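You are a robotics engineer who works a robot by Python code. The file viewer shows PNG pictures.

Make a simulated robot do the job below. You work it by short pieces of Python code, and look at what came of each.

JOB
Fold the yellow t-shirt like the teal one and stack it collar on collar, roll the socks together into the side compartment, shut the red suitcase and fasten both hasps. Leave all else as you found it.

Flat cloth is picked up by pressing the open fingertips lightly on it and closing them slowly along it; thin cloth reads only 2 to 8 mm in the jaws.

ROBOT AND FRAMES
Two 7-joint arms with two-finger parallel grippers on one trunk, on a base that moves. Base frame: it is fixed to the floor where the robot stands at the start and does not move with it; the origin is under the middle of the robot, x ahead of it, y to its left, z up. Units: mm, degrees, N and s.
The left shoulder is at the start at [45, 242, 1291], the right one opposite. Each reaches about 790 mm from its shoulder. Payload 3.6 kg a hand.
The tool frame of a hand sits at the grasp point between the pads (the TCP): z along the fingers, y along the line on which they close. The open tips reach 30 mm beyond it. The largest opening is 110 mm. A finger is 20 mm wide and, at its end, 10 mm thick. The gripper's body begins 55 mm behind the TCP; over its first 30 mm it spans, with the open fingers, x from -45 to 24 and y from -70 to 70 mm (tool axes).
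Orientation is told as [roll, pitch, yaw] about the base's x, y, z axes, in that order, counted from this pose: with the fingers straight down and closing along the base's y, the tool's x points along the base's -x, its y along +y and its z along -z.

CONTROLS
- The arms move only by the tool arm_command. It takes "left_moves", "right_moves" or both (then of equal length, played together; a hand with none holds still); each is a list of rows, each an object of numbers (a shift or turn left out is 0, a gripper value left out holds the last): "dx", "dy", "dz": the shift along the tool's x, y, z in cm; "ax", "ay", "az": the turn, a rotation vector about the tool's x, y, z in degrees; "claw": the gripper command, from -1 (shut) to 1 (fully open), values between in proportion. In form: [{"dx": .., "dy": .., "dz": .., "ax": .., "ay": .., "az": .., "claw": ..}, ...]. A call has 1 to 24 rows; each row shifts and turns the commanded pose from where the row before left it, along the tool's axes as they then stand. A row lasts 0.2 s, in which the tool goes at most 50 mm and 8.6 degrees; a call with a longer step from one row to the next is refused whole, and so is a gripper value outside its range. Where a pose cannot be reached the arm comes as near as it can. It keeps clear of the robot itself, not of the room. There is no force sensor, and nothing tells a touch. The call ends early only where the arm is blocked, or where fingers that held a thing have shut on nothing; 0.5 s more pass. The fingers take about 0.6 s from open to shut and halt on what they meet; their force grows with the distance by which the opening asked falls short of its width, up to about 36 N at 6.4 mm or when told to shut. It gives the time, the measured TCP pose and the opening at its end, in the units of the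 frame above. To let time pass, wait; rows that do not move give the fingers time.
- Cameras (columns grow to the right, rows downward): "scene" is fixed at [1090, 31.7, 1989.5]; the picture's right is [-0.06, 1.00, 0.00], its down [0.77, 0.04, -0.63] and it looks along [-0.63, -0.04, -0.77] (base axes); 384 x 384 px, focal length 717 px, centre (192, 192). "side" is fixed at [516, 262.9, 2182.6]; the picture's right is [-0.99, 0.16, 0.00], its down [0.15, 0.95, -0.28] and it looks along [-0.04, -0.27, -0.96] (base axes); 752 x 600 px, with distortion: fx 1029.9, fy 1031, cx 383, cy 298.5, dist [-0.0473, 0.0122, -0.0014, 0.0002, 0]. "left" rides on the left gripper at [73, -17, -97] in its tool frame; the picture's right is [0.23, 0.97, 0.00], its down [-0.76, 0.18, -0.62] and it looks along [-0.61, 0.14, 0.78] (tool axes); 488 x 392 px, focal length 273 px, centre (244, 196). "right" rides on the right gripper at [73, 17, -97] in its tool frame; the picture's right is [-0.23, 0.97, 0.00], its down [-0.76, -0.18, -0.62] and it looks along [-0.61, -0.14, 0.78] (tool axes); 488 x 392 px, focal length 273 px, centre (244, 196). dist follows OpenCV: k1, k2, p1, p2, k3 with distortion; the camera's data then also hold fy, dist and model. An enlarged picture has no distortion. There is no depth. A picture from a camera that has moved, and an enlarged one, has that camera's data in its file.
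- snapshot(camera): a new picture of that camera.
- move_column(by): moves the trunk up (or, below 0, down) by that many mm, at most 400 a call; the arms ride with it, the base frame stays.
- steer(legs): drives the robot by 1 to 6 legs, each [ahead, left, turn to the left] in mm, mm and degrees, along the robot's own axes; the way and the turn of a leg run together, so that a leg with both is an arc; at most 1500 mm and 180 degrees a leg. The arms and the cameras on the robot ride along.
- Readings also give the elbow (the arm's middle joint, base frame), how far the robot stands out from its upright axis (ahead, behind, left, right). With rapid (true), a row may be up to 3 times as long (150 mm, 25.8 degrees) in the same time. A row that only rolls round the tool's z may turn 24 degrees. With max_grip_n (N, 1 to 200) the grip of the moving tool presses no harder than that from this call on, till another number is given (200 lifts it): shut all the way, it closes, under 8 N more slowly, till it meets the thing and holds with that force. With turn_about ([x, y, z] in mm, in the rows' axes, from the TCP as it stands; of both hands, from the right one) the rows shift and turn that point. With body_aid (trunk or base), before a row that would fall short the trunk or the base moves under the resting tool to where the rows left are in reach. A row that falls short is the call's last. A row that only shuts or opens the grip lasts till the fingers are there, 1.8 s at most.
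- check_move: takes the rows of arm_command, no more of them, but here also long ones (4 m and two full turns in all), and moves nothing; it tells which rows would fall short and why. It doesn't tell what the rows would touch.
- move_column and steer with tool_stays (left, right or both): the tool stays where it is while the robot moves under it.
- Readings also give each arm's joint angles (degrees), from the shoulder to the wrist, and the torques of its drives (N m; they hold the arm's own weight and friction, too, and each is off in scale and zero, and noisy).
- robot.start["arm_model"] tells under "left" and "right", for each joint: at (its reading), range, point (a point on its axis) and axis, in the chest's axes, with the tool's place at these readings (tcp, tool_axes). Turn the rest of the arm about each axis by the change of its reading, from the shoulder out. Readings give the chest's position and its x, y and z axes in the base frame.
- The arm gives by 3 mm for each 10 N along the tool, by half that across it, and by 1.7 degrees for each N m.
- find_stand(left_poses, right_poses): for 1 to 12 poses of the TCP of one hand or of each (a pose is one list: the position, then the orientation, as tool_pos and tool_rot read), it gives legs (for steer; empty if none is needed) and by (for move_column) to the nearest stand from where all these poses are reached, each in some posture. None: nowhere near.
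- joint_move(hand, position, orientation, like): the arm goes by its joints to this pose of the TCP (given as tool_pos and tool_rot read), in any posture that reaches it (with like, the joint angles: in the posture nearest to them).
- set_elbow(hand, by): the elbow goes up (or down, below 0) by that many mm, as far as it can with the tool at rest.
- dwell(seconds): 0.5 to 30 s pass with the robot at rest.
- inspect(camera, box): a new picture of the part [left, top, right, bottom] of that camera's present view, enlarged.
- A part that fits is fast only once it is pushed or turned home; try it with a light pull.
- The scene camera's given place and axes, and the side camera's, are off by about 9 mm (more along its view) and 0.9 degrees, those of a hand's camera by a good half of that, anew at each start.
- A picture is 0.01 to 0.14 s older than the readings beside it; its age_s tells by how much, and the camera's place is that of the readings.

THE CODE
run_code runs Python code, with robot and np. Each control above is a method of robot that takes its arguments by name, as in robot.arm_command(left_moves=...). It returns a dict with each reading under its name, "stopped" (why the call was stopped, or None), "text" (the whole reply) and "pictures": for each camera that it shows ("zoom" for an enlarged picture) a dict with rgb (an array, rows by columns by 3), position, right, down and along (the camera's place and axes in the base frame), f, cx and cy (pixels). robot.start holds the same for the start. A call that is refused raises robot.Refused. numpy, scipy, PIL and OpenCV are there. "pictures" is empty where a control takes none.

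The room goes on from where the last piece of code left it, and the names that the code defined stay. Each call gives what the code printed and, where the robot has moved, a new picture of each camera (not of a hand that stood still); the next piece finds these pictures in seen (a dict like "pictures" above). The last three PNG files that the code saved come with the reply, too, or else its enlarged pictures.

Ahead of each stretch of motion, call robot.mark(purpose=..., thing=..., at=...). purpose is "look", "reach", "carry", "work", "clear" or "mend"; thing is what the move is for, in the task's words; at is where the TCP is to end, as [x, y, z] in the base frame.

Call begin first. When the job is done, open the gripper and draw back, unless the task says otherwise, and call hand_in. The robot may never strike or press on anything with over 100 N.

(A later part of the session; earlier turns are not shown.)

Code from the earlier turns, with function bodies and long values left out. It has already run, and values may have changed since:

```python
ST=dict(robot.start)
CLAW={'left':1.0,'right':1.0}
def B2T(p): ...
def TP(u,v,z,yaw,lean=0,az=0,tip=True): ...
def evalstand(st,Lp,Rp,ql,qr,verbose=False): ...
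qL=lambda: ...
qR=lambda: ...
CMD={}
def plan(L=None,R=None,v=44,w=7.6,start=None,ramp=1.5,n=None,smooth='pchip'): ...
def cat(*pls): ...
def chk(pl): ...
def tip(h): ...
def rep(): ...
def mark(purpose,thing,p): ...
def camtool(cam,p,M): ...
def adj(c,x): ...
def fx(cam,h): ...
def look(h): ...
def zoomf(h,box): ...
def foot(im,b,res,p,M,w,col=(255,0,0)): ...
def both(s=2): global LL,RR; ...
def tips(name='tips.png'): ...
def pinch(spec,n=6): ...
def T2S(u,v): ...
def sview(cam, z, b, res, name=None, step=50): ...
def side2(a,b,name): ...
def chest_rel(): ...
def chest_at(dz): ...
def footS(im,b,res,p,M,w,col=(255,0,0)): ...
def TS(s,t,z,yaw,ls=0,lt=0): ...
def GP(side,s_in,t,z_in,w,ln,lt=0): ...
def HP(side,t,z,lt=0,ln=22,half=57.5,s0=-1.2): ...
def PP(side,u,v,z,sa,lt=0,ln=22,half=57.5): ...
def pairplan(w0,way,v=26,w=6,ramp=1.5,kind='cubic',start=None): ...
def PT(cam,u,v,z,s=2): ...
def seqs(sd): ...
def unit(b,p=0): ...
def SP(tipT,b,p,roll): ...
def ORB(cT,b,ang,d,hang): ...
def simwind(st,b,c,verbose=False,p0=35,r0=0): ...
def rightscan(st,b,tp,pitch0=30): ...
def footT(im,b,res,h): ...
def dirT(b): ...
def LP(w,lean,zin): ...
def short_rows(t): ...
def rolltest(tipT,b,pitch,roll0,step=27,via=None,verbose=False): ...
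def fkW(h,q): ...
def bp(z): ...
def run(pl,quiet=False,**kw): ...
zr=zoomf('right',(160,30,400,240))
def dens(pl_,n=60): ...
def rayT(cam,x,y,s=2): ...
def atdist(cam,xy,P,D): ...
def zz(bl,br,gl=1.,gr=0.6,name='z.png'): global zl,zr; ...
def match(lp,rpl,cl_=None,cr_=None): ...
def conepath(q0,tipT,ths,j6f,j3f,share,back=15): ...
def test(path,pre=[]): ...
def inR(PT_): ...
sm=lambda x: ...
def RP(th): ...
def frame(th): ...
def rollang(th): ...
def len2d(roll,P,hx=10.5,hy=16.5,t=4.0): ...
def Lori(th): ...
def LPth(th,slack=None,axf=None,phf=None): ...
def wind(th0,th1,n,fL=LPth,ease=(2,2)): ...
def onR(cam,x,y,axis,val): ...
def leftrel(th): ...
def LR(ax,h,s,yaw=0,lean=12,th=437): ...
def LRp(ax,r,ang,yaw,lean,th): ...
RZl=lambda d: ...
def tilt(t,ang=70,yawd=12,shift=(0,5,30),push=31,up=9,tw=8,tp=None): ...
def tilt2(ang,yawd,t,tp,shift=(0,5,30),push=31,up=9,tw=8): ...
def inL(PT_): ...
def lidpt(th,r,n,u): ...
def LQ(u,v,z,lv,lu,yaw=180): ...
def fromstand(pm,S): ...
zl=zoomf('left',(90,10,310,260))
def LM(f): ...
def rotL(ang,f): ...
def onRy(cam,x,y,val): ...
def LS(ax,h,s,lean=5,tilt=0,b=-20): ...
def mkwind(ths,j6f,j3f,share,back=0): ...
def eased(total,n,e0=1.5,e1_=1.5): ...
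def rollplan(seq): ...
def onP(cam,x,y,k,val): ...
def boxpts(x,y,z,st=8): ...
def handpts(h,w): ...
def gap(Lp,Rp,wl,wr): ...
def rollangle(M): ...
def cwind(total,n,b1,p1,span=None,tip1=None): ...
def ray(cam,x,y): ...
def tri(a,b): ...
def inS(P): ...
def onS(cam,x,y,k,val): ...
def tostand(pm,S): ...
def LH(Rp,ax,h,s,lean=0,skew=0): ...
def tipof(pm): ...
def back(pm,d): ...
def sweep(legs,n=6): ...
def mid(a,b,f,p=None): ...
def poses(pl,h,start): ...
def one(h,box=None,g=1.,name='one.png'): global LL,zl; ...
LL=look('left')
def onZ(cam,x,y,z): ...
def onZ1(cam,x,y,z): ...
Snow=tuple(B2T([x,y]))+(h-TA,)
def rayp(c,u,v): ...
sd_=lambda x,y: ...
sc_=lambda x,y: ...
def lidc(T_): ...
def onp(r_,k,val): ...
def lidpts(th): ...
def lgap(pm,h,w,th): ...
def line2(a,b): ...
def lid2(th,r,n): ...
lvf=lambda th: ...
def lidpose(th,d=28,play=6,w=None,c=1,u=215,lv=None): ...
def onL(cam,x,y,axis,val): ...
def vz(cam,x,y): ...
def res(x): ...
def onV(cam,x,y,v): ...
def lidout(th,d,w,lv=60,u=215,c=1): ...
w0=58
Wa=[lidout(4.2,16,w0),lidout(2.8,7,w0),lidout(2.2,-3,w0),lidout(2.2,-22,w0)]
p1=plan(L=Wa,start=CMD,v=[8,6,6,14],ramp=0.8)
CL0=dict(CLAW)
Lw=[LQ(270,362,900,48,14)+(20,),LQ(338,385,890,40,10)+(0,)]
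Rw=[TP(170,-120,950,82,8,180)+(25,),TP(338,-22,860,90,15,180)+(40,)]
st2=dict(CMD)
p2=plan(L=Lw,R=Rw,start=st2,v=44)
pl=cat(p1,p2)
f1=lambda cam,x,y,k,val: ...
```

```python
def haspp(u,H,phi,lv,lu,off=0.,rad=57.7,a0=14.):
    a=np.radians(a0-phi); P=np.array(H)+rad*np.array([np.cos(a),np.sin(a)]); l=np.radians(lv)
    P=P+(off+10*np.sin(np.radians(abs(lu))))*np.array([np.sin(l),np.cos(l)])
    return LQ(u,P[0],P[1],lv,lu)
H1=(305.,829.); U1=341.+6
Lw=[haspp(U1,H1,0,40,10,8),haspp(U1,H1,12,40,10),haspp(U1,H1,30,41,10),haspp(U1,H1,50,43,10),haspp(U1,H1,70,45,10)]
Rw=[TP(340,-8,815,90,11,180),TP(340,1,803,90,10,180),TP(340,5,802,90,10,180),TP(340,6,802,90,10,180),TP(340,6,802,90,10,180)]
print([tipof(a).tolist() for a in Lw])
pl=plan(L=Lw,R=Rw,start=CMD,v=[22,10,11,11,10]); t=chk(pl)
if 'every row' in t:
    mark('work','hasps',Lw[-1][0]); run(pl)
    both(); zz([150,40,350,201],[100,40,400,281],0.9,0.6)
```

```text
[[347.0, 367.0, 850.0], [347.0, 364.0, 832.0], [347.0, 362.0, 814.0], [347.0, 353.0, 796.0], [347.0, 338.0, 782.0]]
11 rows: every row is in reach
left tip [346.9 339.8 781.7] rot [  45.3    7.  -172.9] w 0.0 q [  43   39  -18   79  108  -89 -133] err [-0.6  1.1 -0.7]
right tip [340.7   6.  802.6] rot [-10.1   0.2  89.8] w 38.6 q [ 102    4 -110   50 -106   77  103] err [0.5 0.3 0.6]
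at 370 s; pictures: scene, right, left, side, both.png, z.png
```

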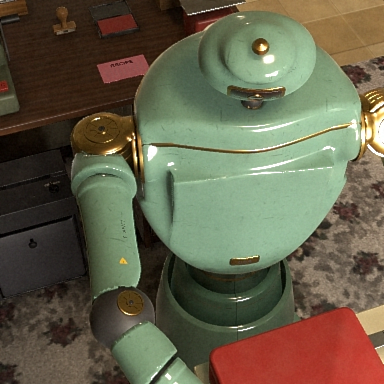

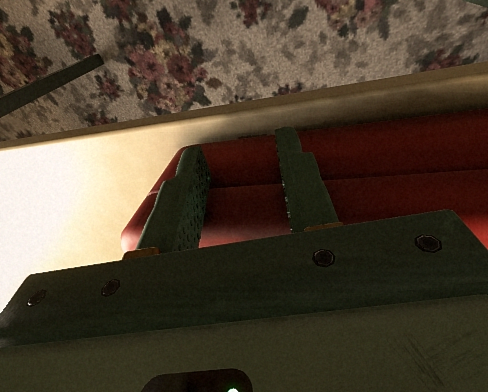

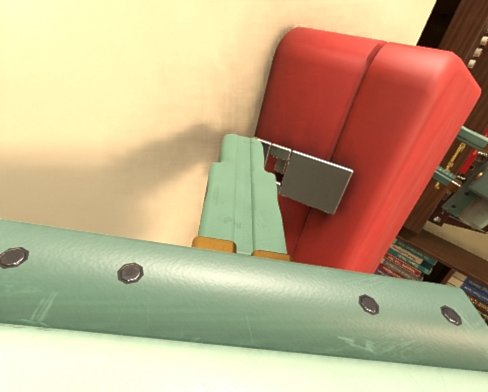

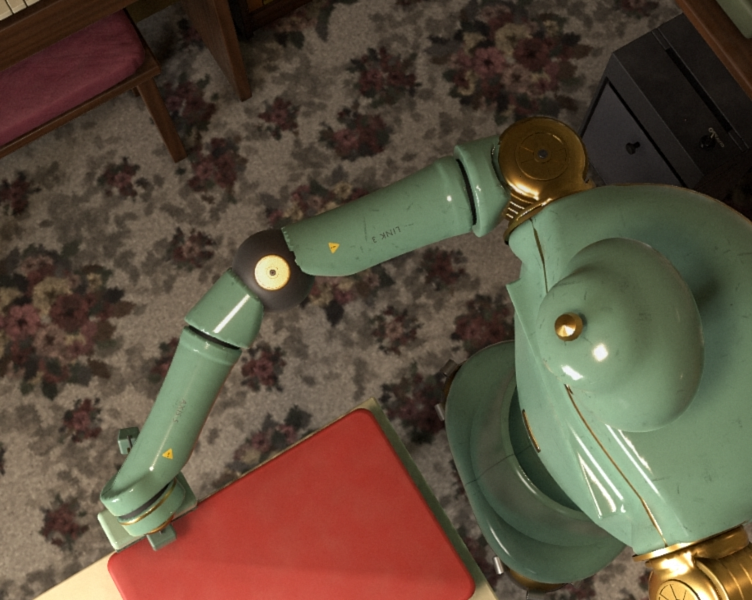

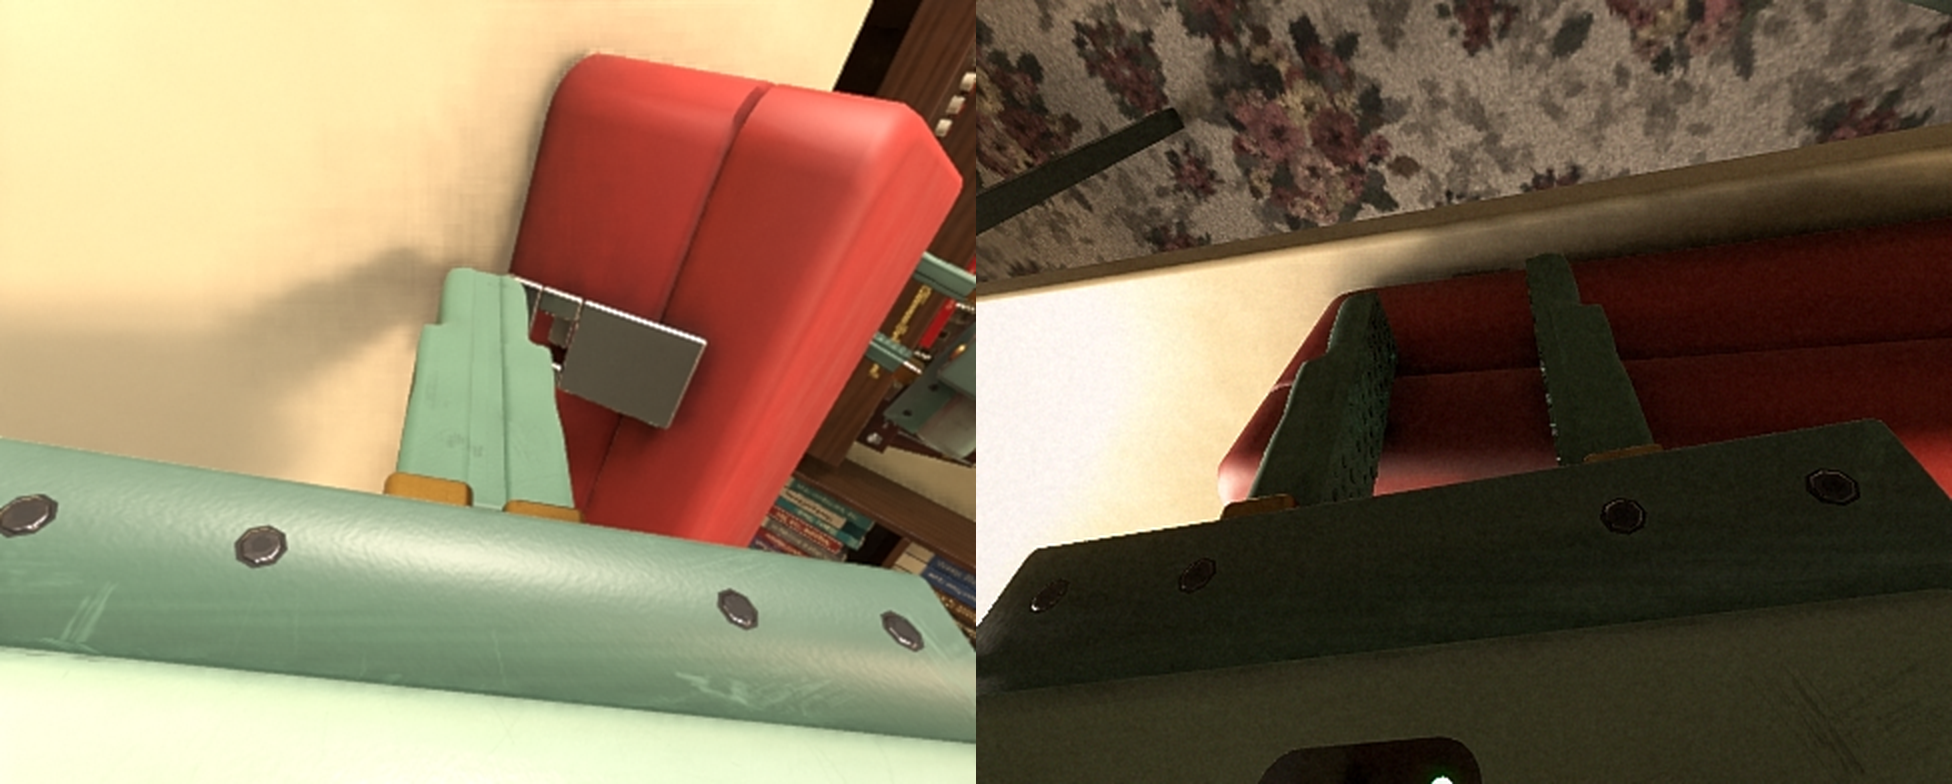

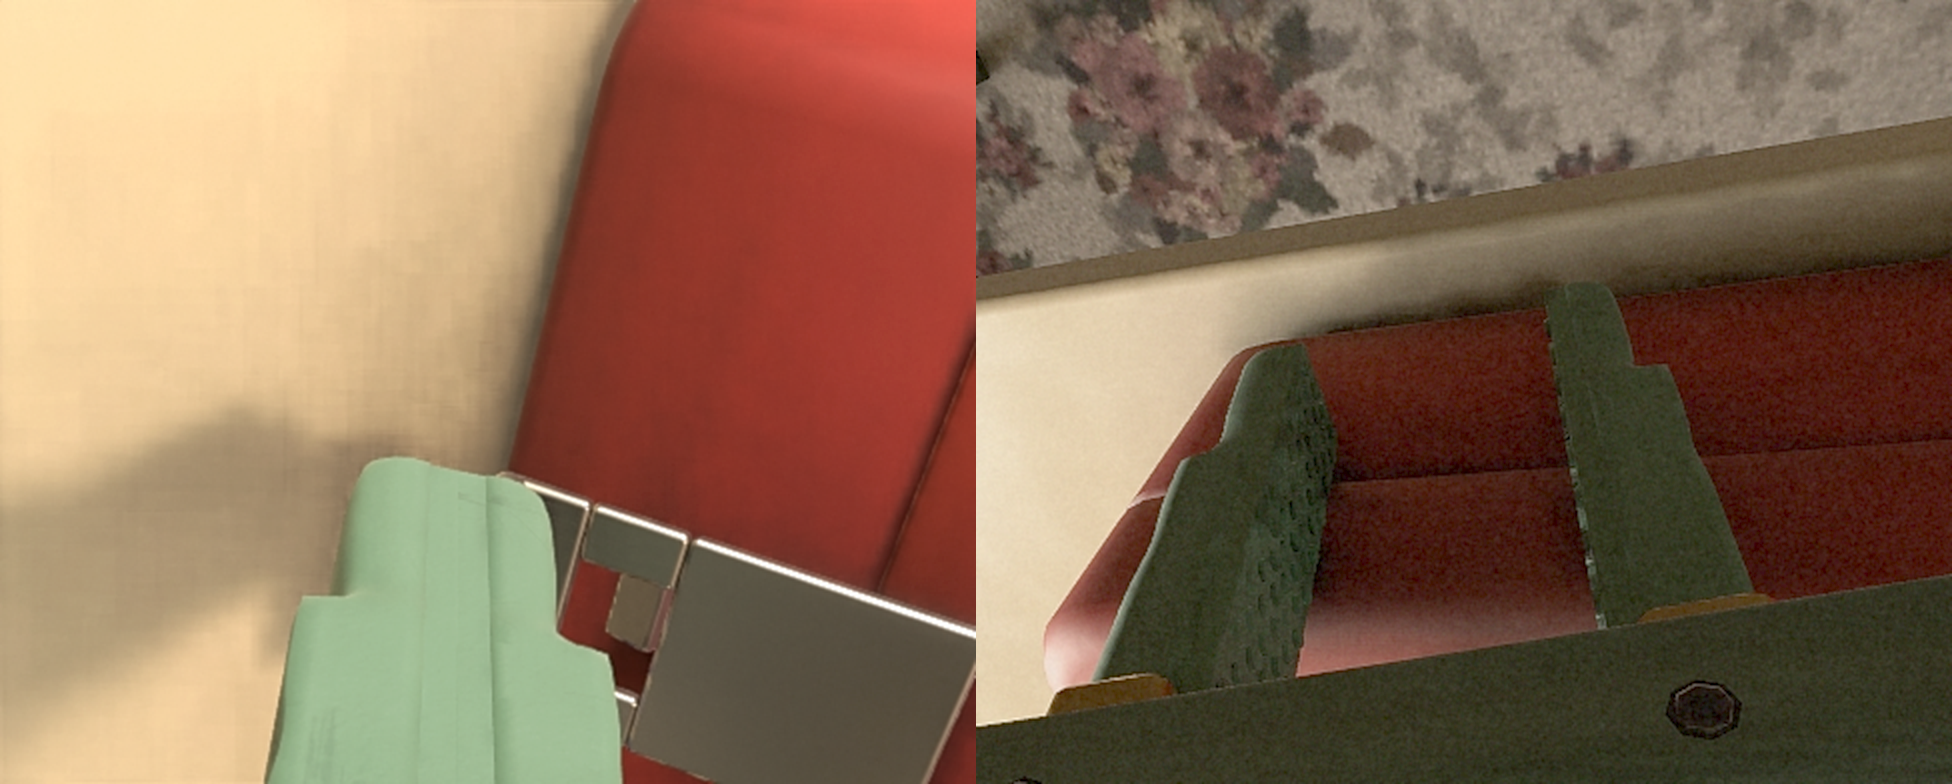

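```python
def hang(cam,h,b,u):
    a,c=f1(cam,*h,0,u),f1(cam,*b,0,u); d=c-a; return a,c,round(float(np.degrees(np.arctan2(-d[2],d[1]))),1),round(float(np.linalg.norm(d)),1)
for u_ in (352,354,356): print(hang(LL,(706,341),(512,274),u_))
print('seam',f1(LL,667,315,1,303),'stud',f1(zl,622,575,1,310),f1(zl,668,590,1,310),f1(zl,607,630,1,310))
print('back seam',[f1(zr,x-976,y,2,817).tolist() for x,y in [(1345,482),(1560,468),(1940,441)]])
e=haspp(U1,H1,90,45,10); e2=(e[0]-3*unit(90)+np.array([0,0,-0.5]),e[1])
pl=plan(L=[haspp(U1,H1,80,45,10),e,e2],start=CMD,v=6,ramp=0.8)
mark('work','hasps',e2[0]); run(pl)
both(); zz([190,90,390,251],[100,40,400,281],0.9,0.6)
```

```text
(array([352. , 303.9, 827.4]), array([352. , 321.8, 774.8]), 71.2, 55.6)
(array([354. , 310.7, 829.3]), array([354. , 327.7, 779.2]), 71.3, 52.9)
(array([356. , 317.5, 831.2]), array([356. , 333.7, 783.6]), 71.2, 50.3)
seam [353.9 303.  814.8] stud [341.9 310.  785.6] [342.8 310.  792.3] [334.5 310.  785.8]
back seam [[357.5, 16.5, 817.0], [321.7, 17.0, 817.0], [268.9, 17.2, 817.0]]
left tip [347.3 321.7 774.6] rot [  45.2    7.  -172.8] w 0.0 q [  43   36  -20   78  105  -87 -132] err [-1.4  4.2  1. ]
right tip [340.4   7.  802.8] rot [-10.1   0.2  89.9] w 38.6 q [ 102    4 -110   50 -106   77  103] err [-0.1  1.2  0.8]
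at 372 s; pictures: scene, left, side, both.png, z.png
```

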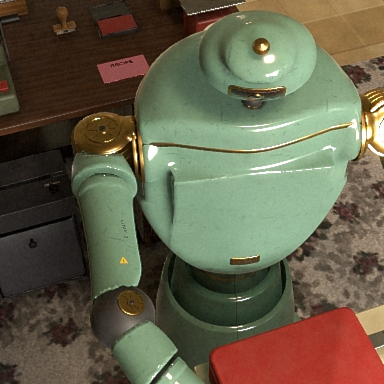

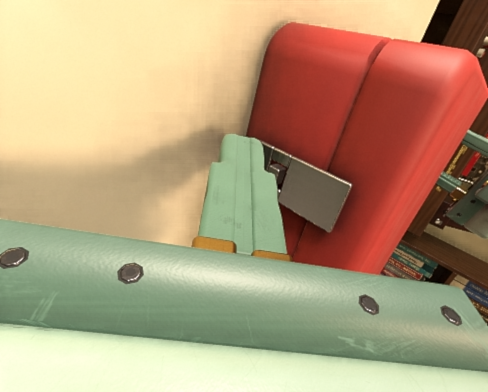

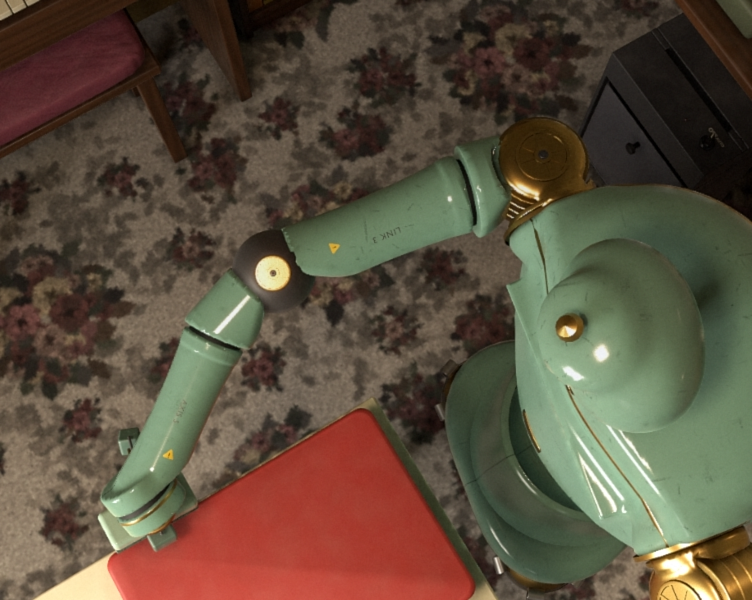

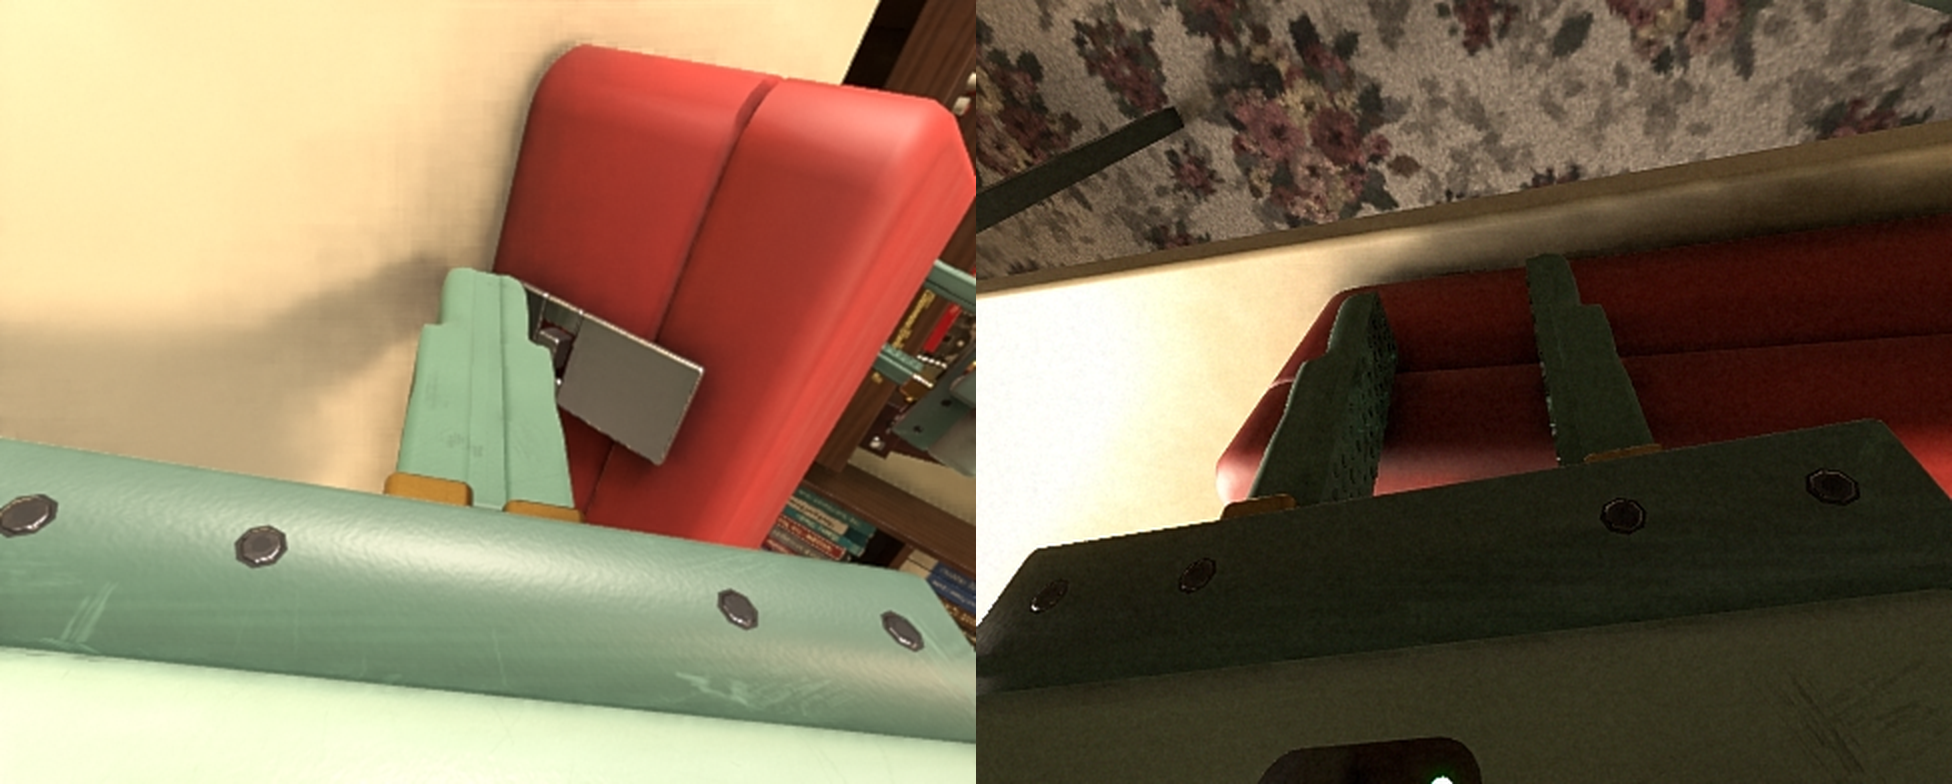

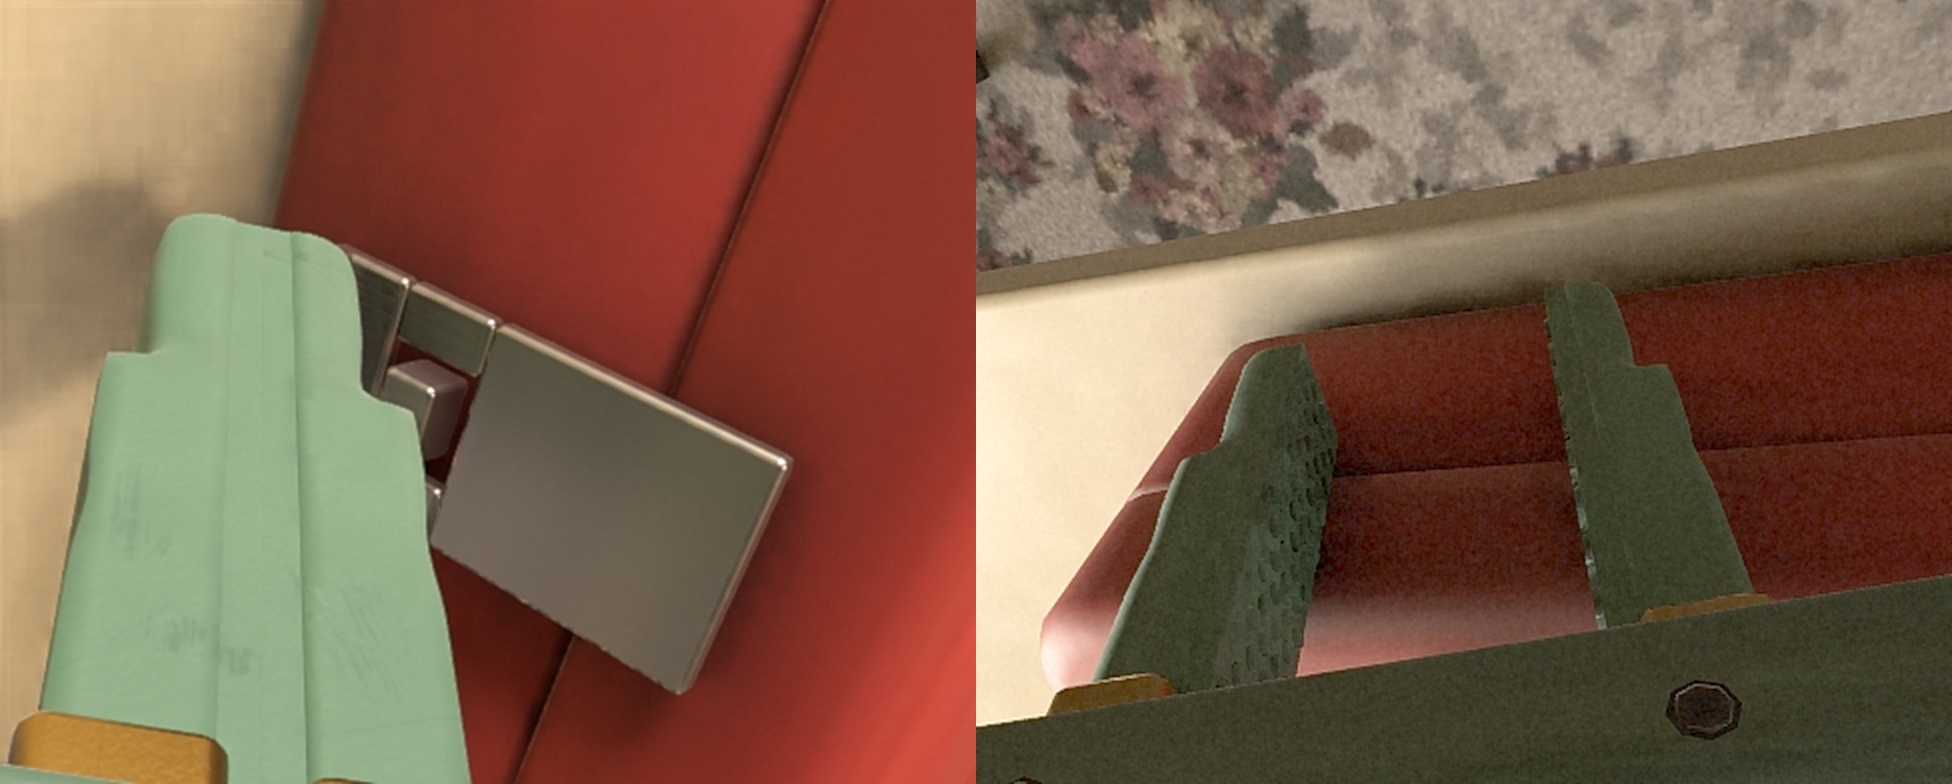

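```python
for u_ in (351,352,353): print(hang(zl,(790,462),(352,253),u_))
print('lower side',hang(zl,(682,690),(436,548),326))
print('seam',f1(zl,672,395,1,303),f1(zl,570,640,1,303))
print('back seam',[f1(zr,x-976,y,2,817).tolist() for x,y in [(1345,475),(1560,462),(1940,434)]])
print(ST['left_joint torques'],ST['right_joint torques'])
```

```text
(array([351. , 301.7, 827. ]), array([351. , 302.1, 771.6]), 89.6, 55.4)
(array([352. , 304.6, 827.8]), array([352. , 305. , 773.6]), 89.6, 54.2)
(array([353. , 307.5, 828.5]), array([353. , 307.9, 775.7]), 89.6, 52.8)
lower side (array([326. , 306.1, 827.9]), array([326. , 307.4, 797. ]), 87.6, 30.9)
seam [352.4 303.  814.2] [322.3 303.  813.9]
back seam [[357.2, 16.2, 817.0], [321.7, 16.9, 817.0], [269.0, 17.1, 817.0]]
[10.36, 2.02, 4.19, 8.19, 1.84, 0.7, 0.1] [18.81, 0.34, 5.17, -1.97, -0.02, -0.17, 0.07]
at 372 s; pictures: none, as the robot has not moved
```

```python
e3=(e2[0]-4*unit(90)+np.array([0,0,-1.]),e2[1])
pl=plan(L=[e3],start=CMD,n=2,ramp=0.3)
mark('work','hasps',e3[0]); run(pl)
both(); zz([190,90,390,251],[100,40,400,281],0.9,0.6)
```

```text
left tip [347.5 320.1 774.3] rot [  44.9    7.2 -172.8] w 0.0 q [  44   36  -20   78  104  -87 -132] err [-2.2  6.3  1.8]
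right tip [340.4   5.5 802.9] rot [-10.1   0.2  89.7] w 38.4 q [ 102    4 -110   50 -106   77  103] err [ 0.4 -0.2  0.9]
at 372 s; pictures: scene, side, both.png, z.png
```

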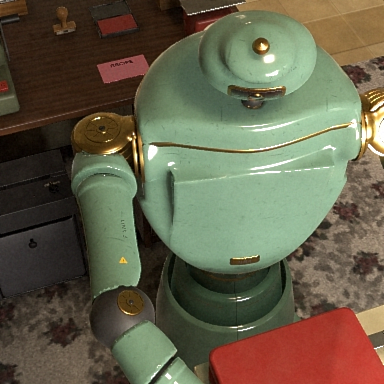

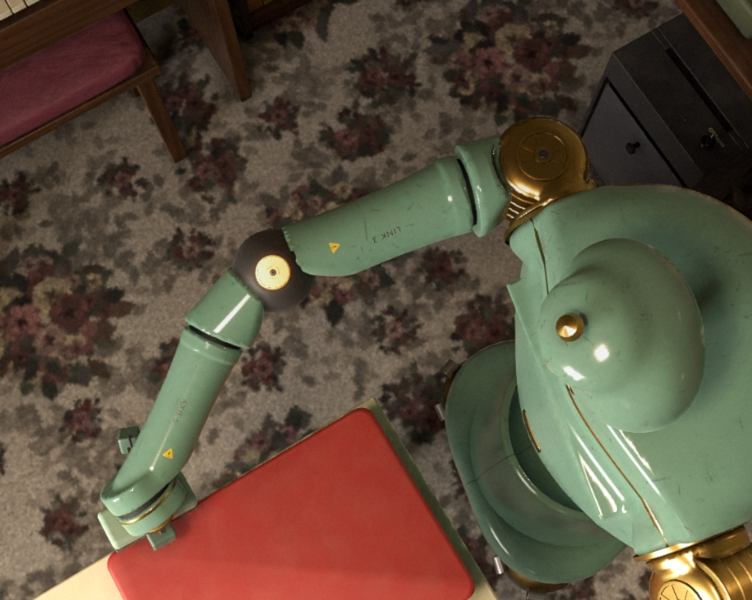

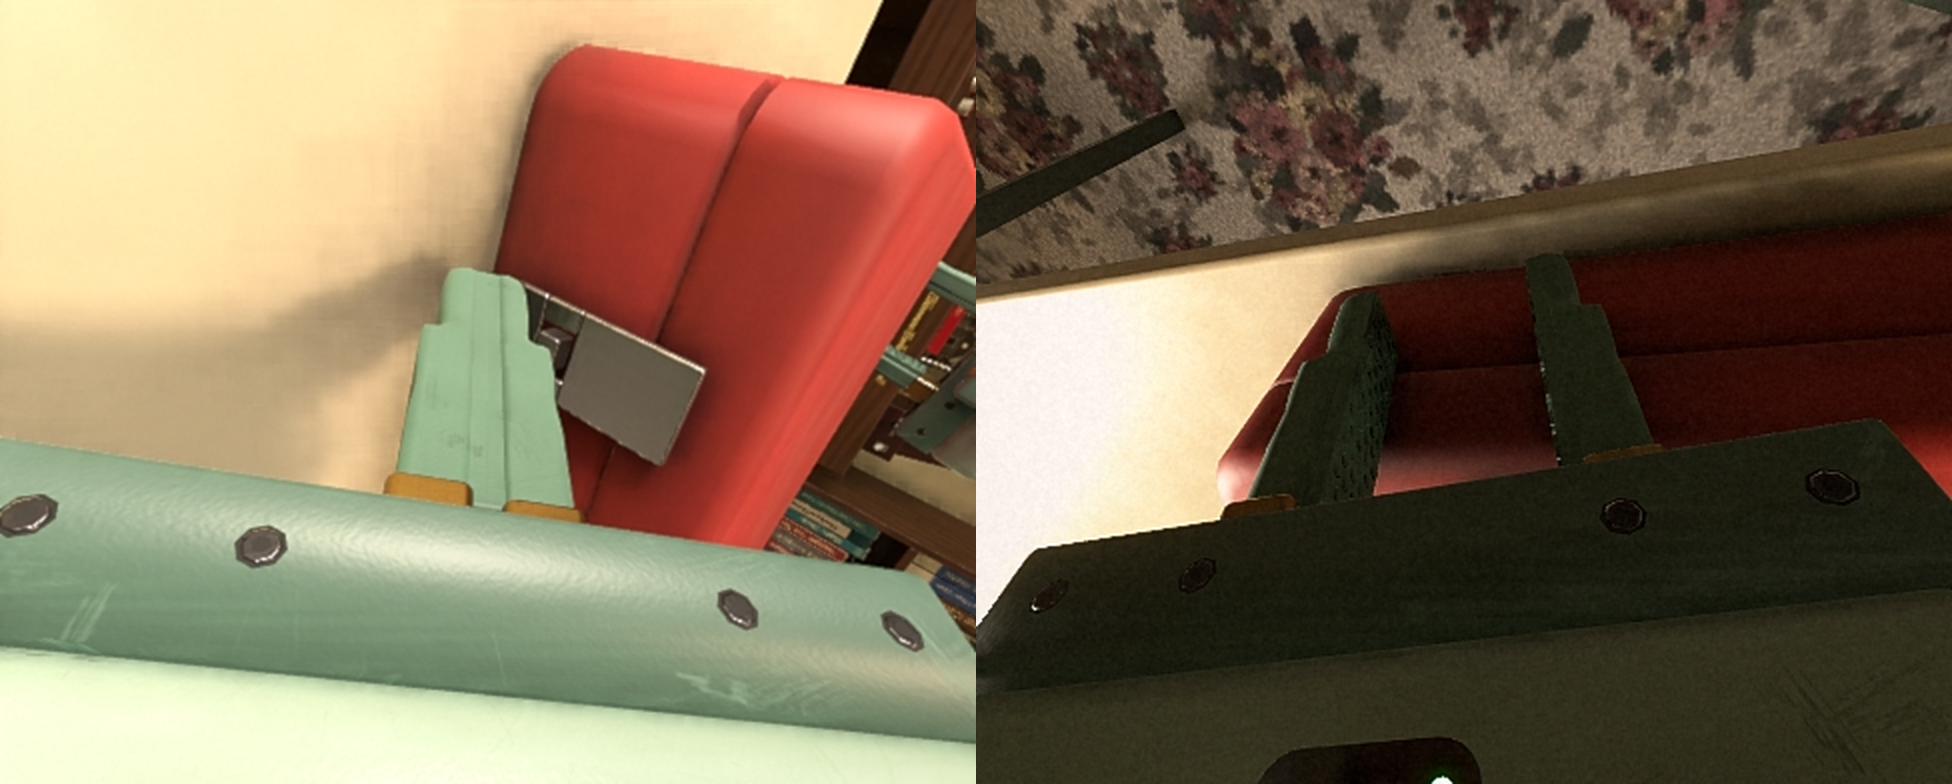

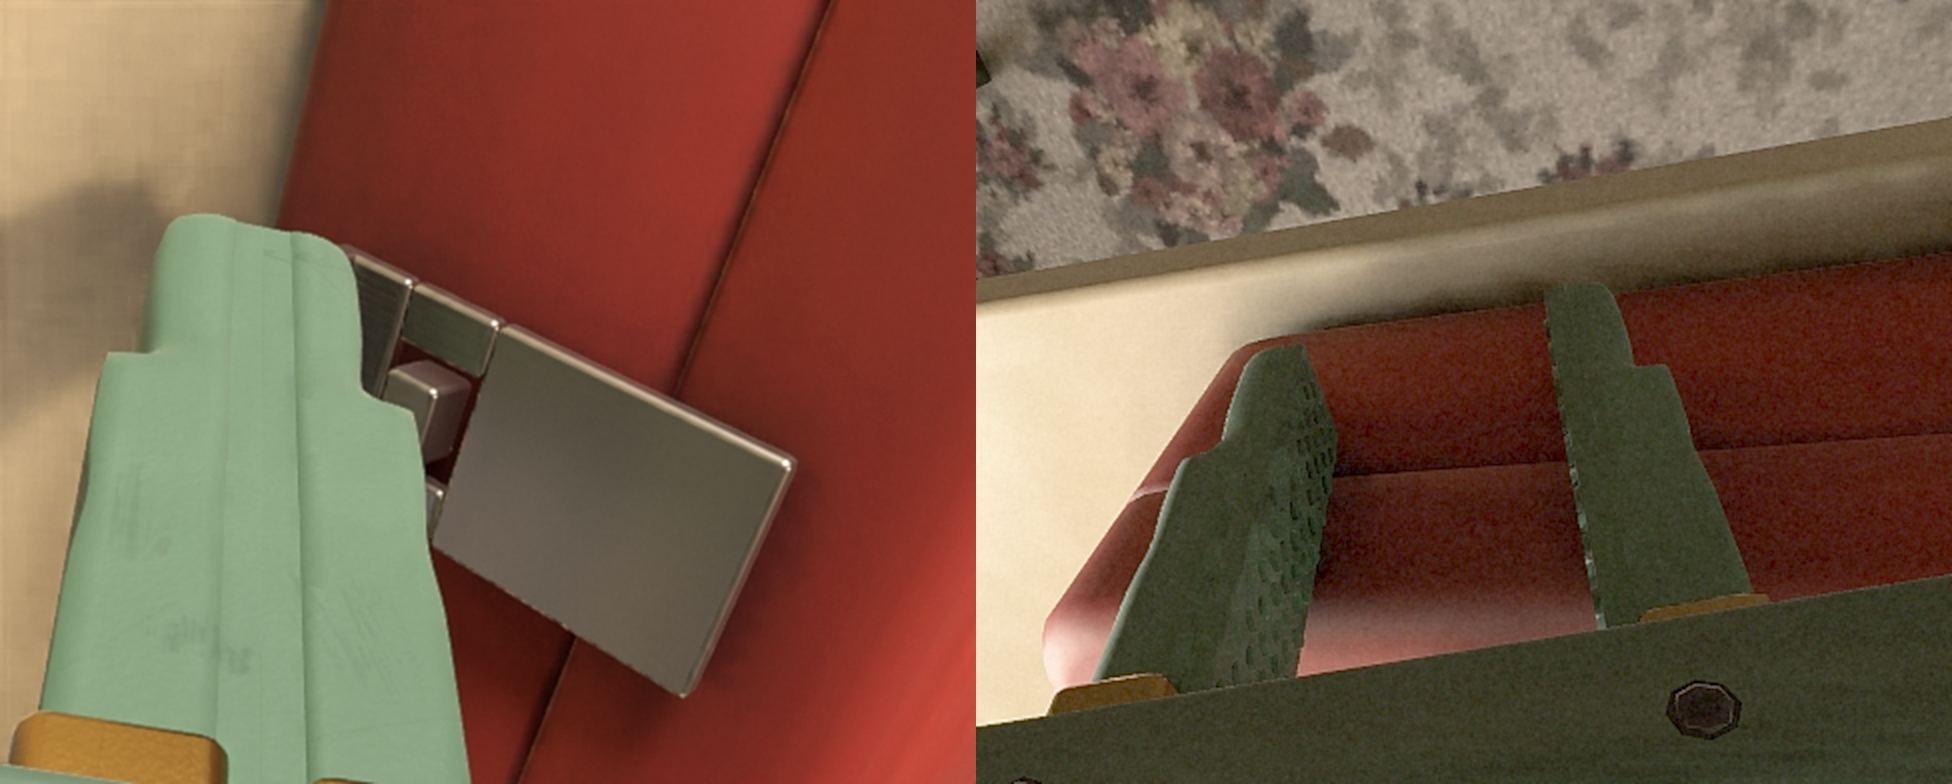

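```python
Lw=[LQ(345,342,792,44,10),LQ(325,368,825,42,9)]
Rw=[TP(339,0,803,90,10,180),TP(315,-8,808,90,9,180)]
pl=plan(L=Lw,R=Rw,start=CMD,v=24,ramp=1)
mark('clear','hasps',Lw[-1][0]); run(pl)
one('left',[150,10,350,171],0.9)
```

```text
left tip [324.3 368.3 824.6] rot [  42.3    6.9 -174. ] w 0.0 q [  42   46  -17   88  113  -94 -125] err [-0.8 -0.1 -0.4]
right tip [315.1  -8.2 808.6] rot [-9.1 -0.1 89.8] w 38.6 q [ 104   11 -111   62 -107   77  108] err [ 0.1 -0.2  0.6]
at 374 s; pictures: scene, right, left, side, one.png
```

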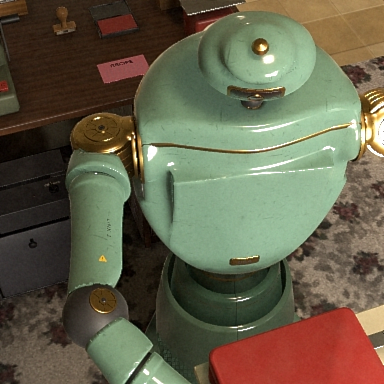

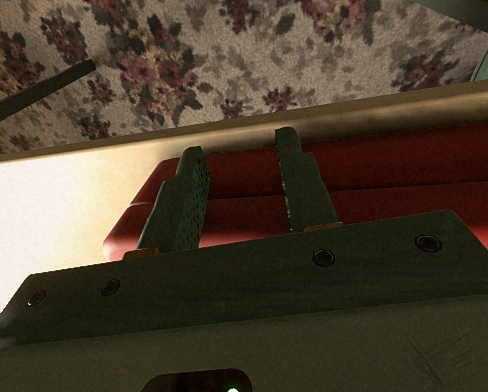

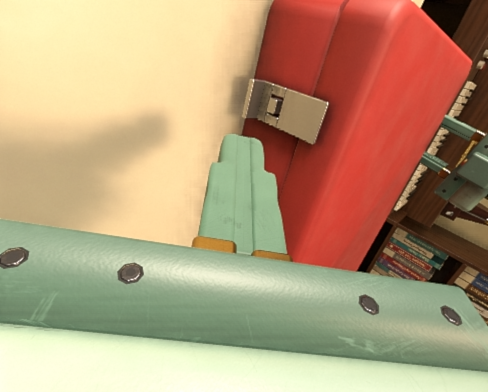

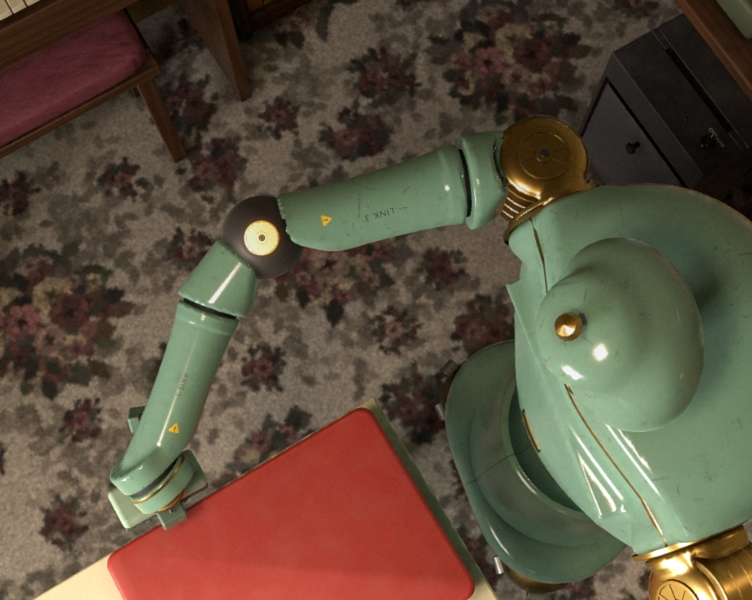

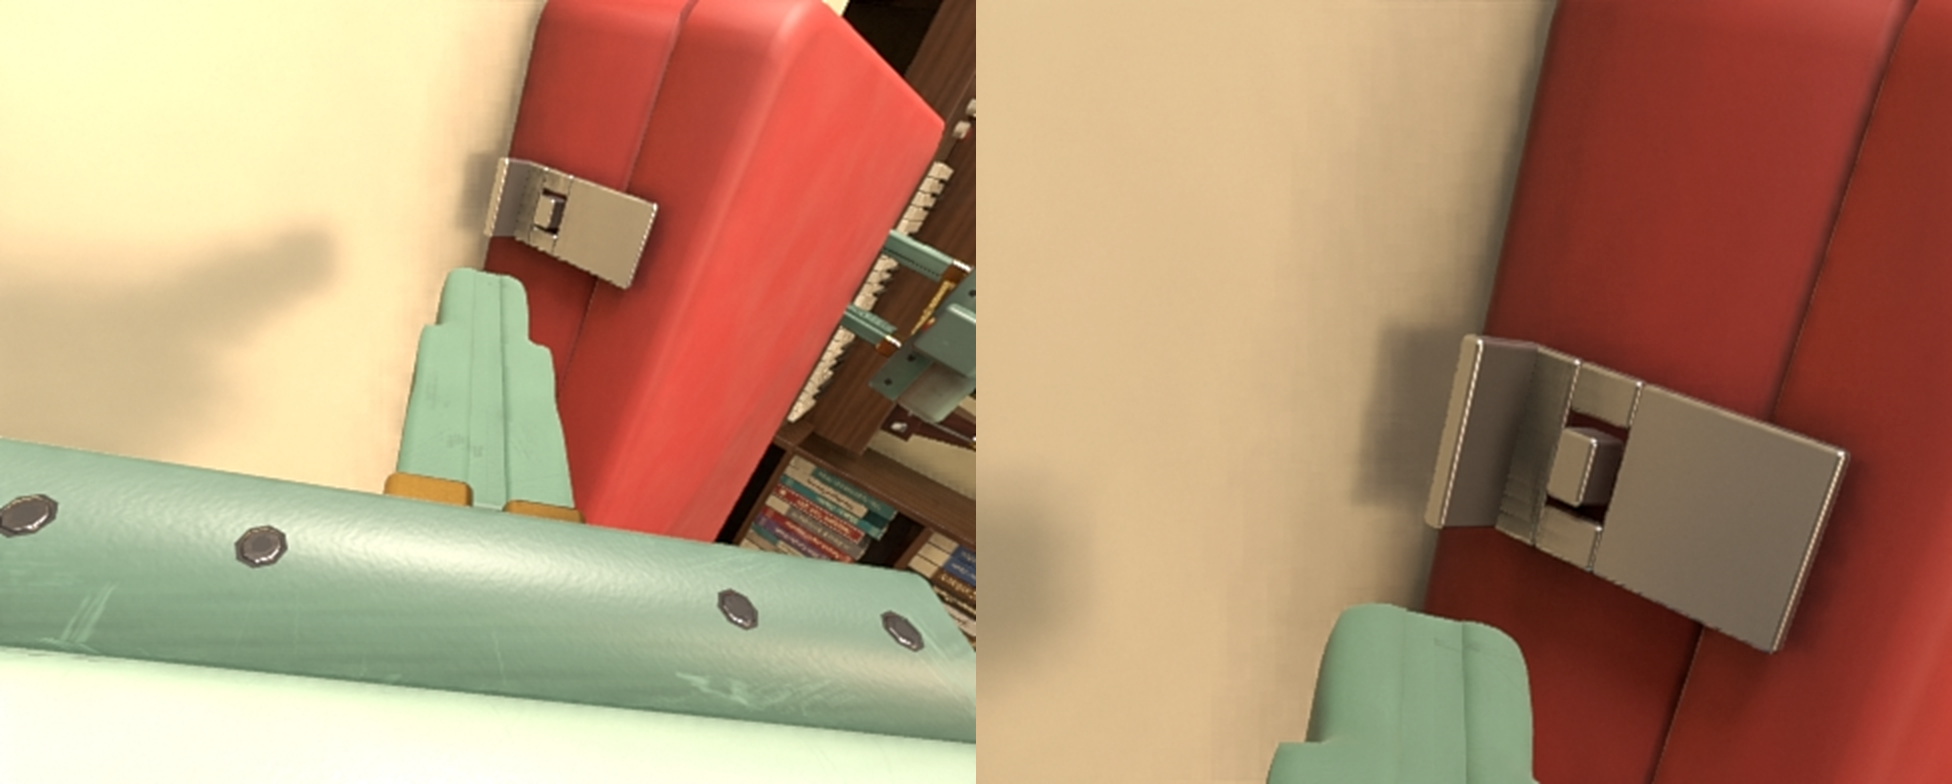

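```python
print(hang(zl,(1845-976,455),(1540-976,347),352),hang(zl,(1775-976,650),(1497-976,523),326))
Lw=[LQ(210,384,868,41,7),LQ(104,380,876,40,4)]
Rw=[TP(205,-10,810,90,5,180),TP(101,-8,808,90,0,180)]
pl=plan(L=Lw,R=Rw,start=CMD,v=42); t=chk(pl)
if 'every row' in t:
    mark('reach','hasps',Lw[-1][0]); run(pl)
    both(); zz([150,20,350,181],[100,40,400,281],0.9,0.6); print(B2T(np.array(ST['left_elbow'])))
```

```text
(array([352. , 298.1, 825.3]), array([352. , 295.6, 767.3]), 92.5, 58.1) (array([326. , 303. , 827.8]), array([326. , 303. , 773.5]), 90.0, 54.3)
7 rows: every row is in reach
left tip [103.7 380.8 876.5] rot [  40.     3.2 -177.4] w 0.0 q [ -14   62   26  137  121  -88 -109] err [-0.6  0.6  0.5]
right tip [101.2  -8.1 808.4] rot [ 0.   0.  89.8] w 38.6 q [ 111   31 -116  116 -116   80  139] err [ 0.3 -0.   0.4]
[-134.1  695.7  979. ]
at 376 s; pictures: scene, right, left, side, both.png, z.png
```

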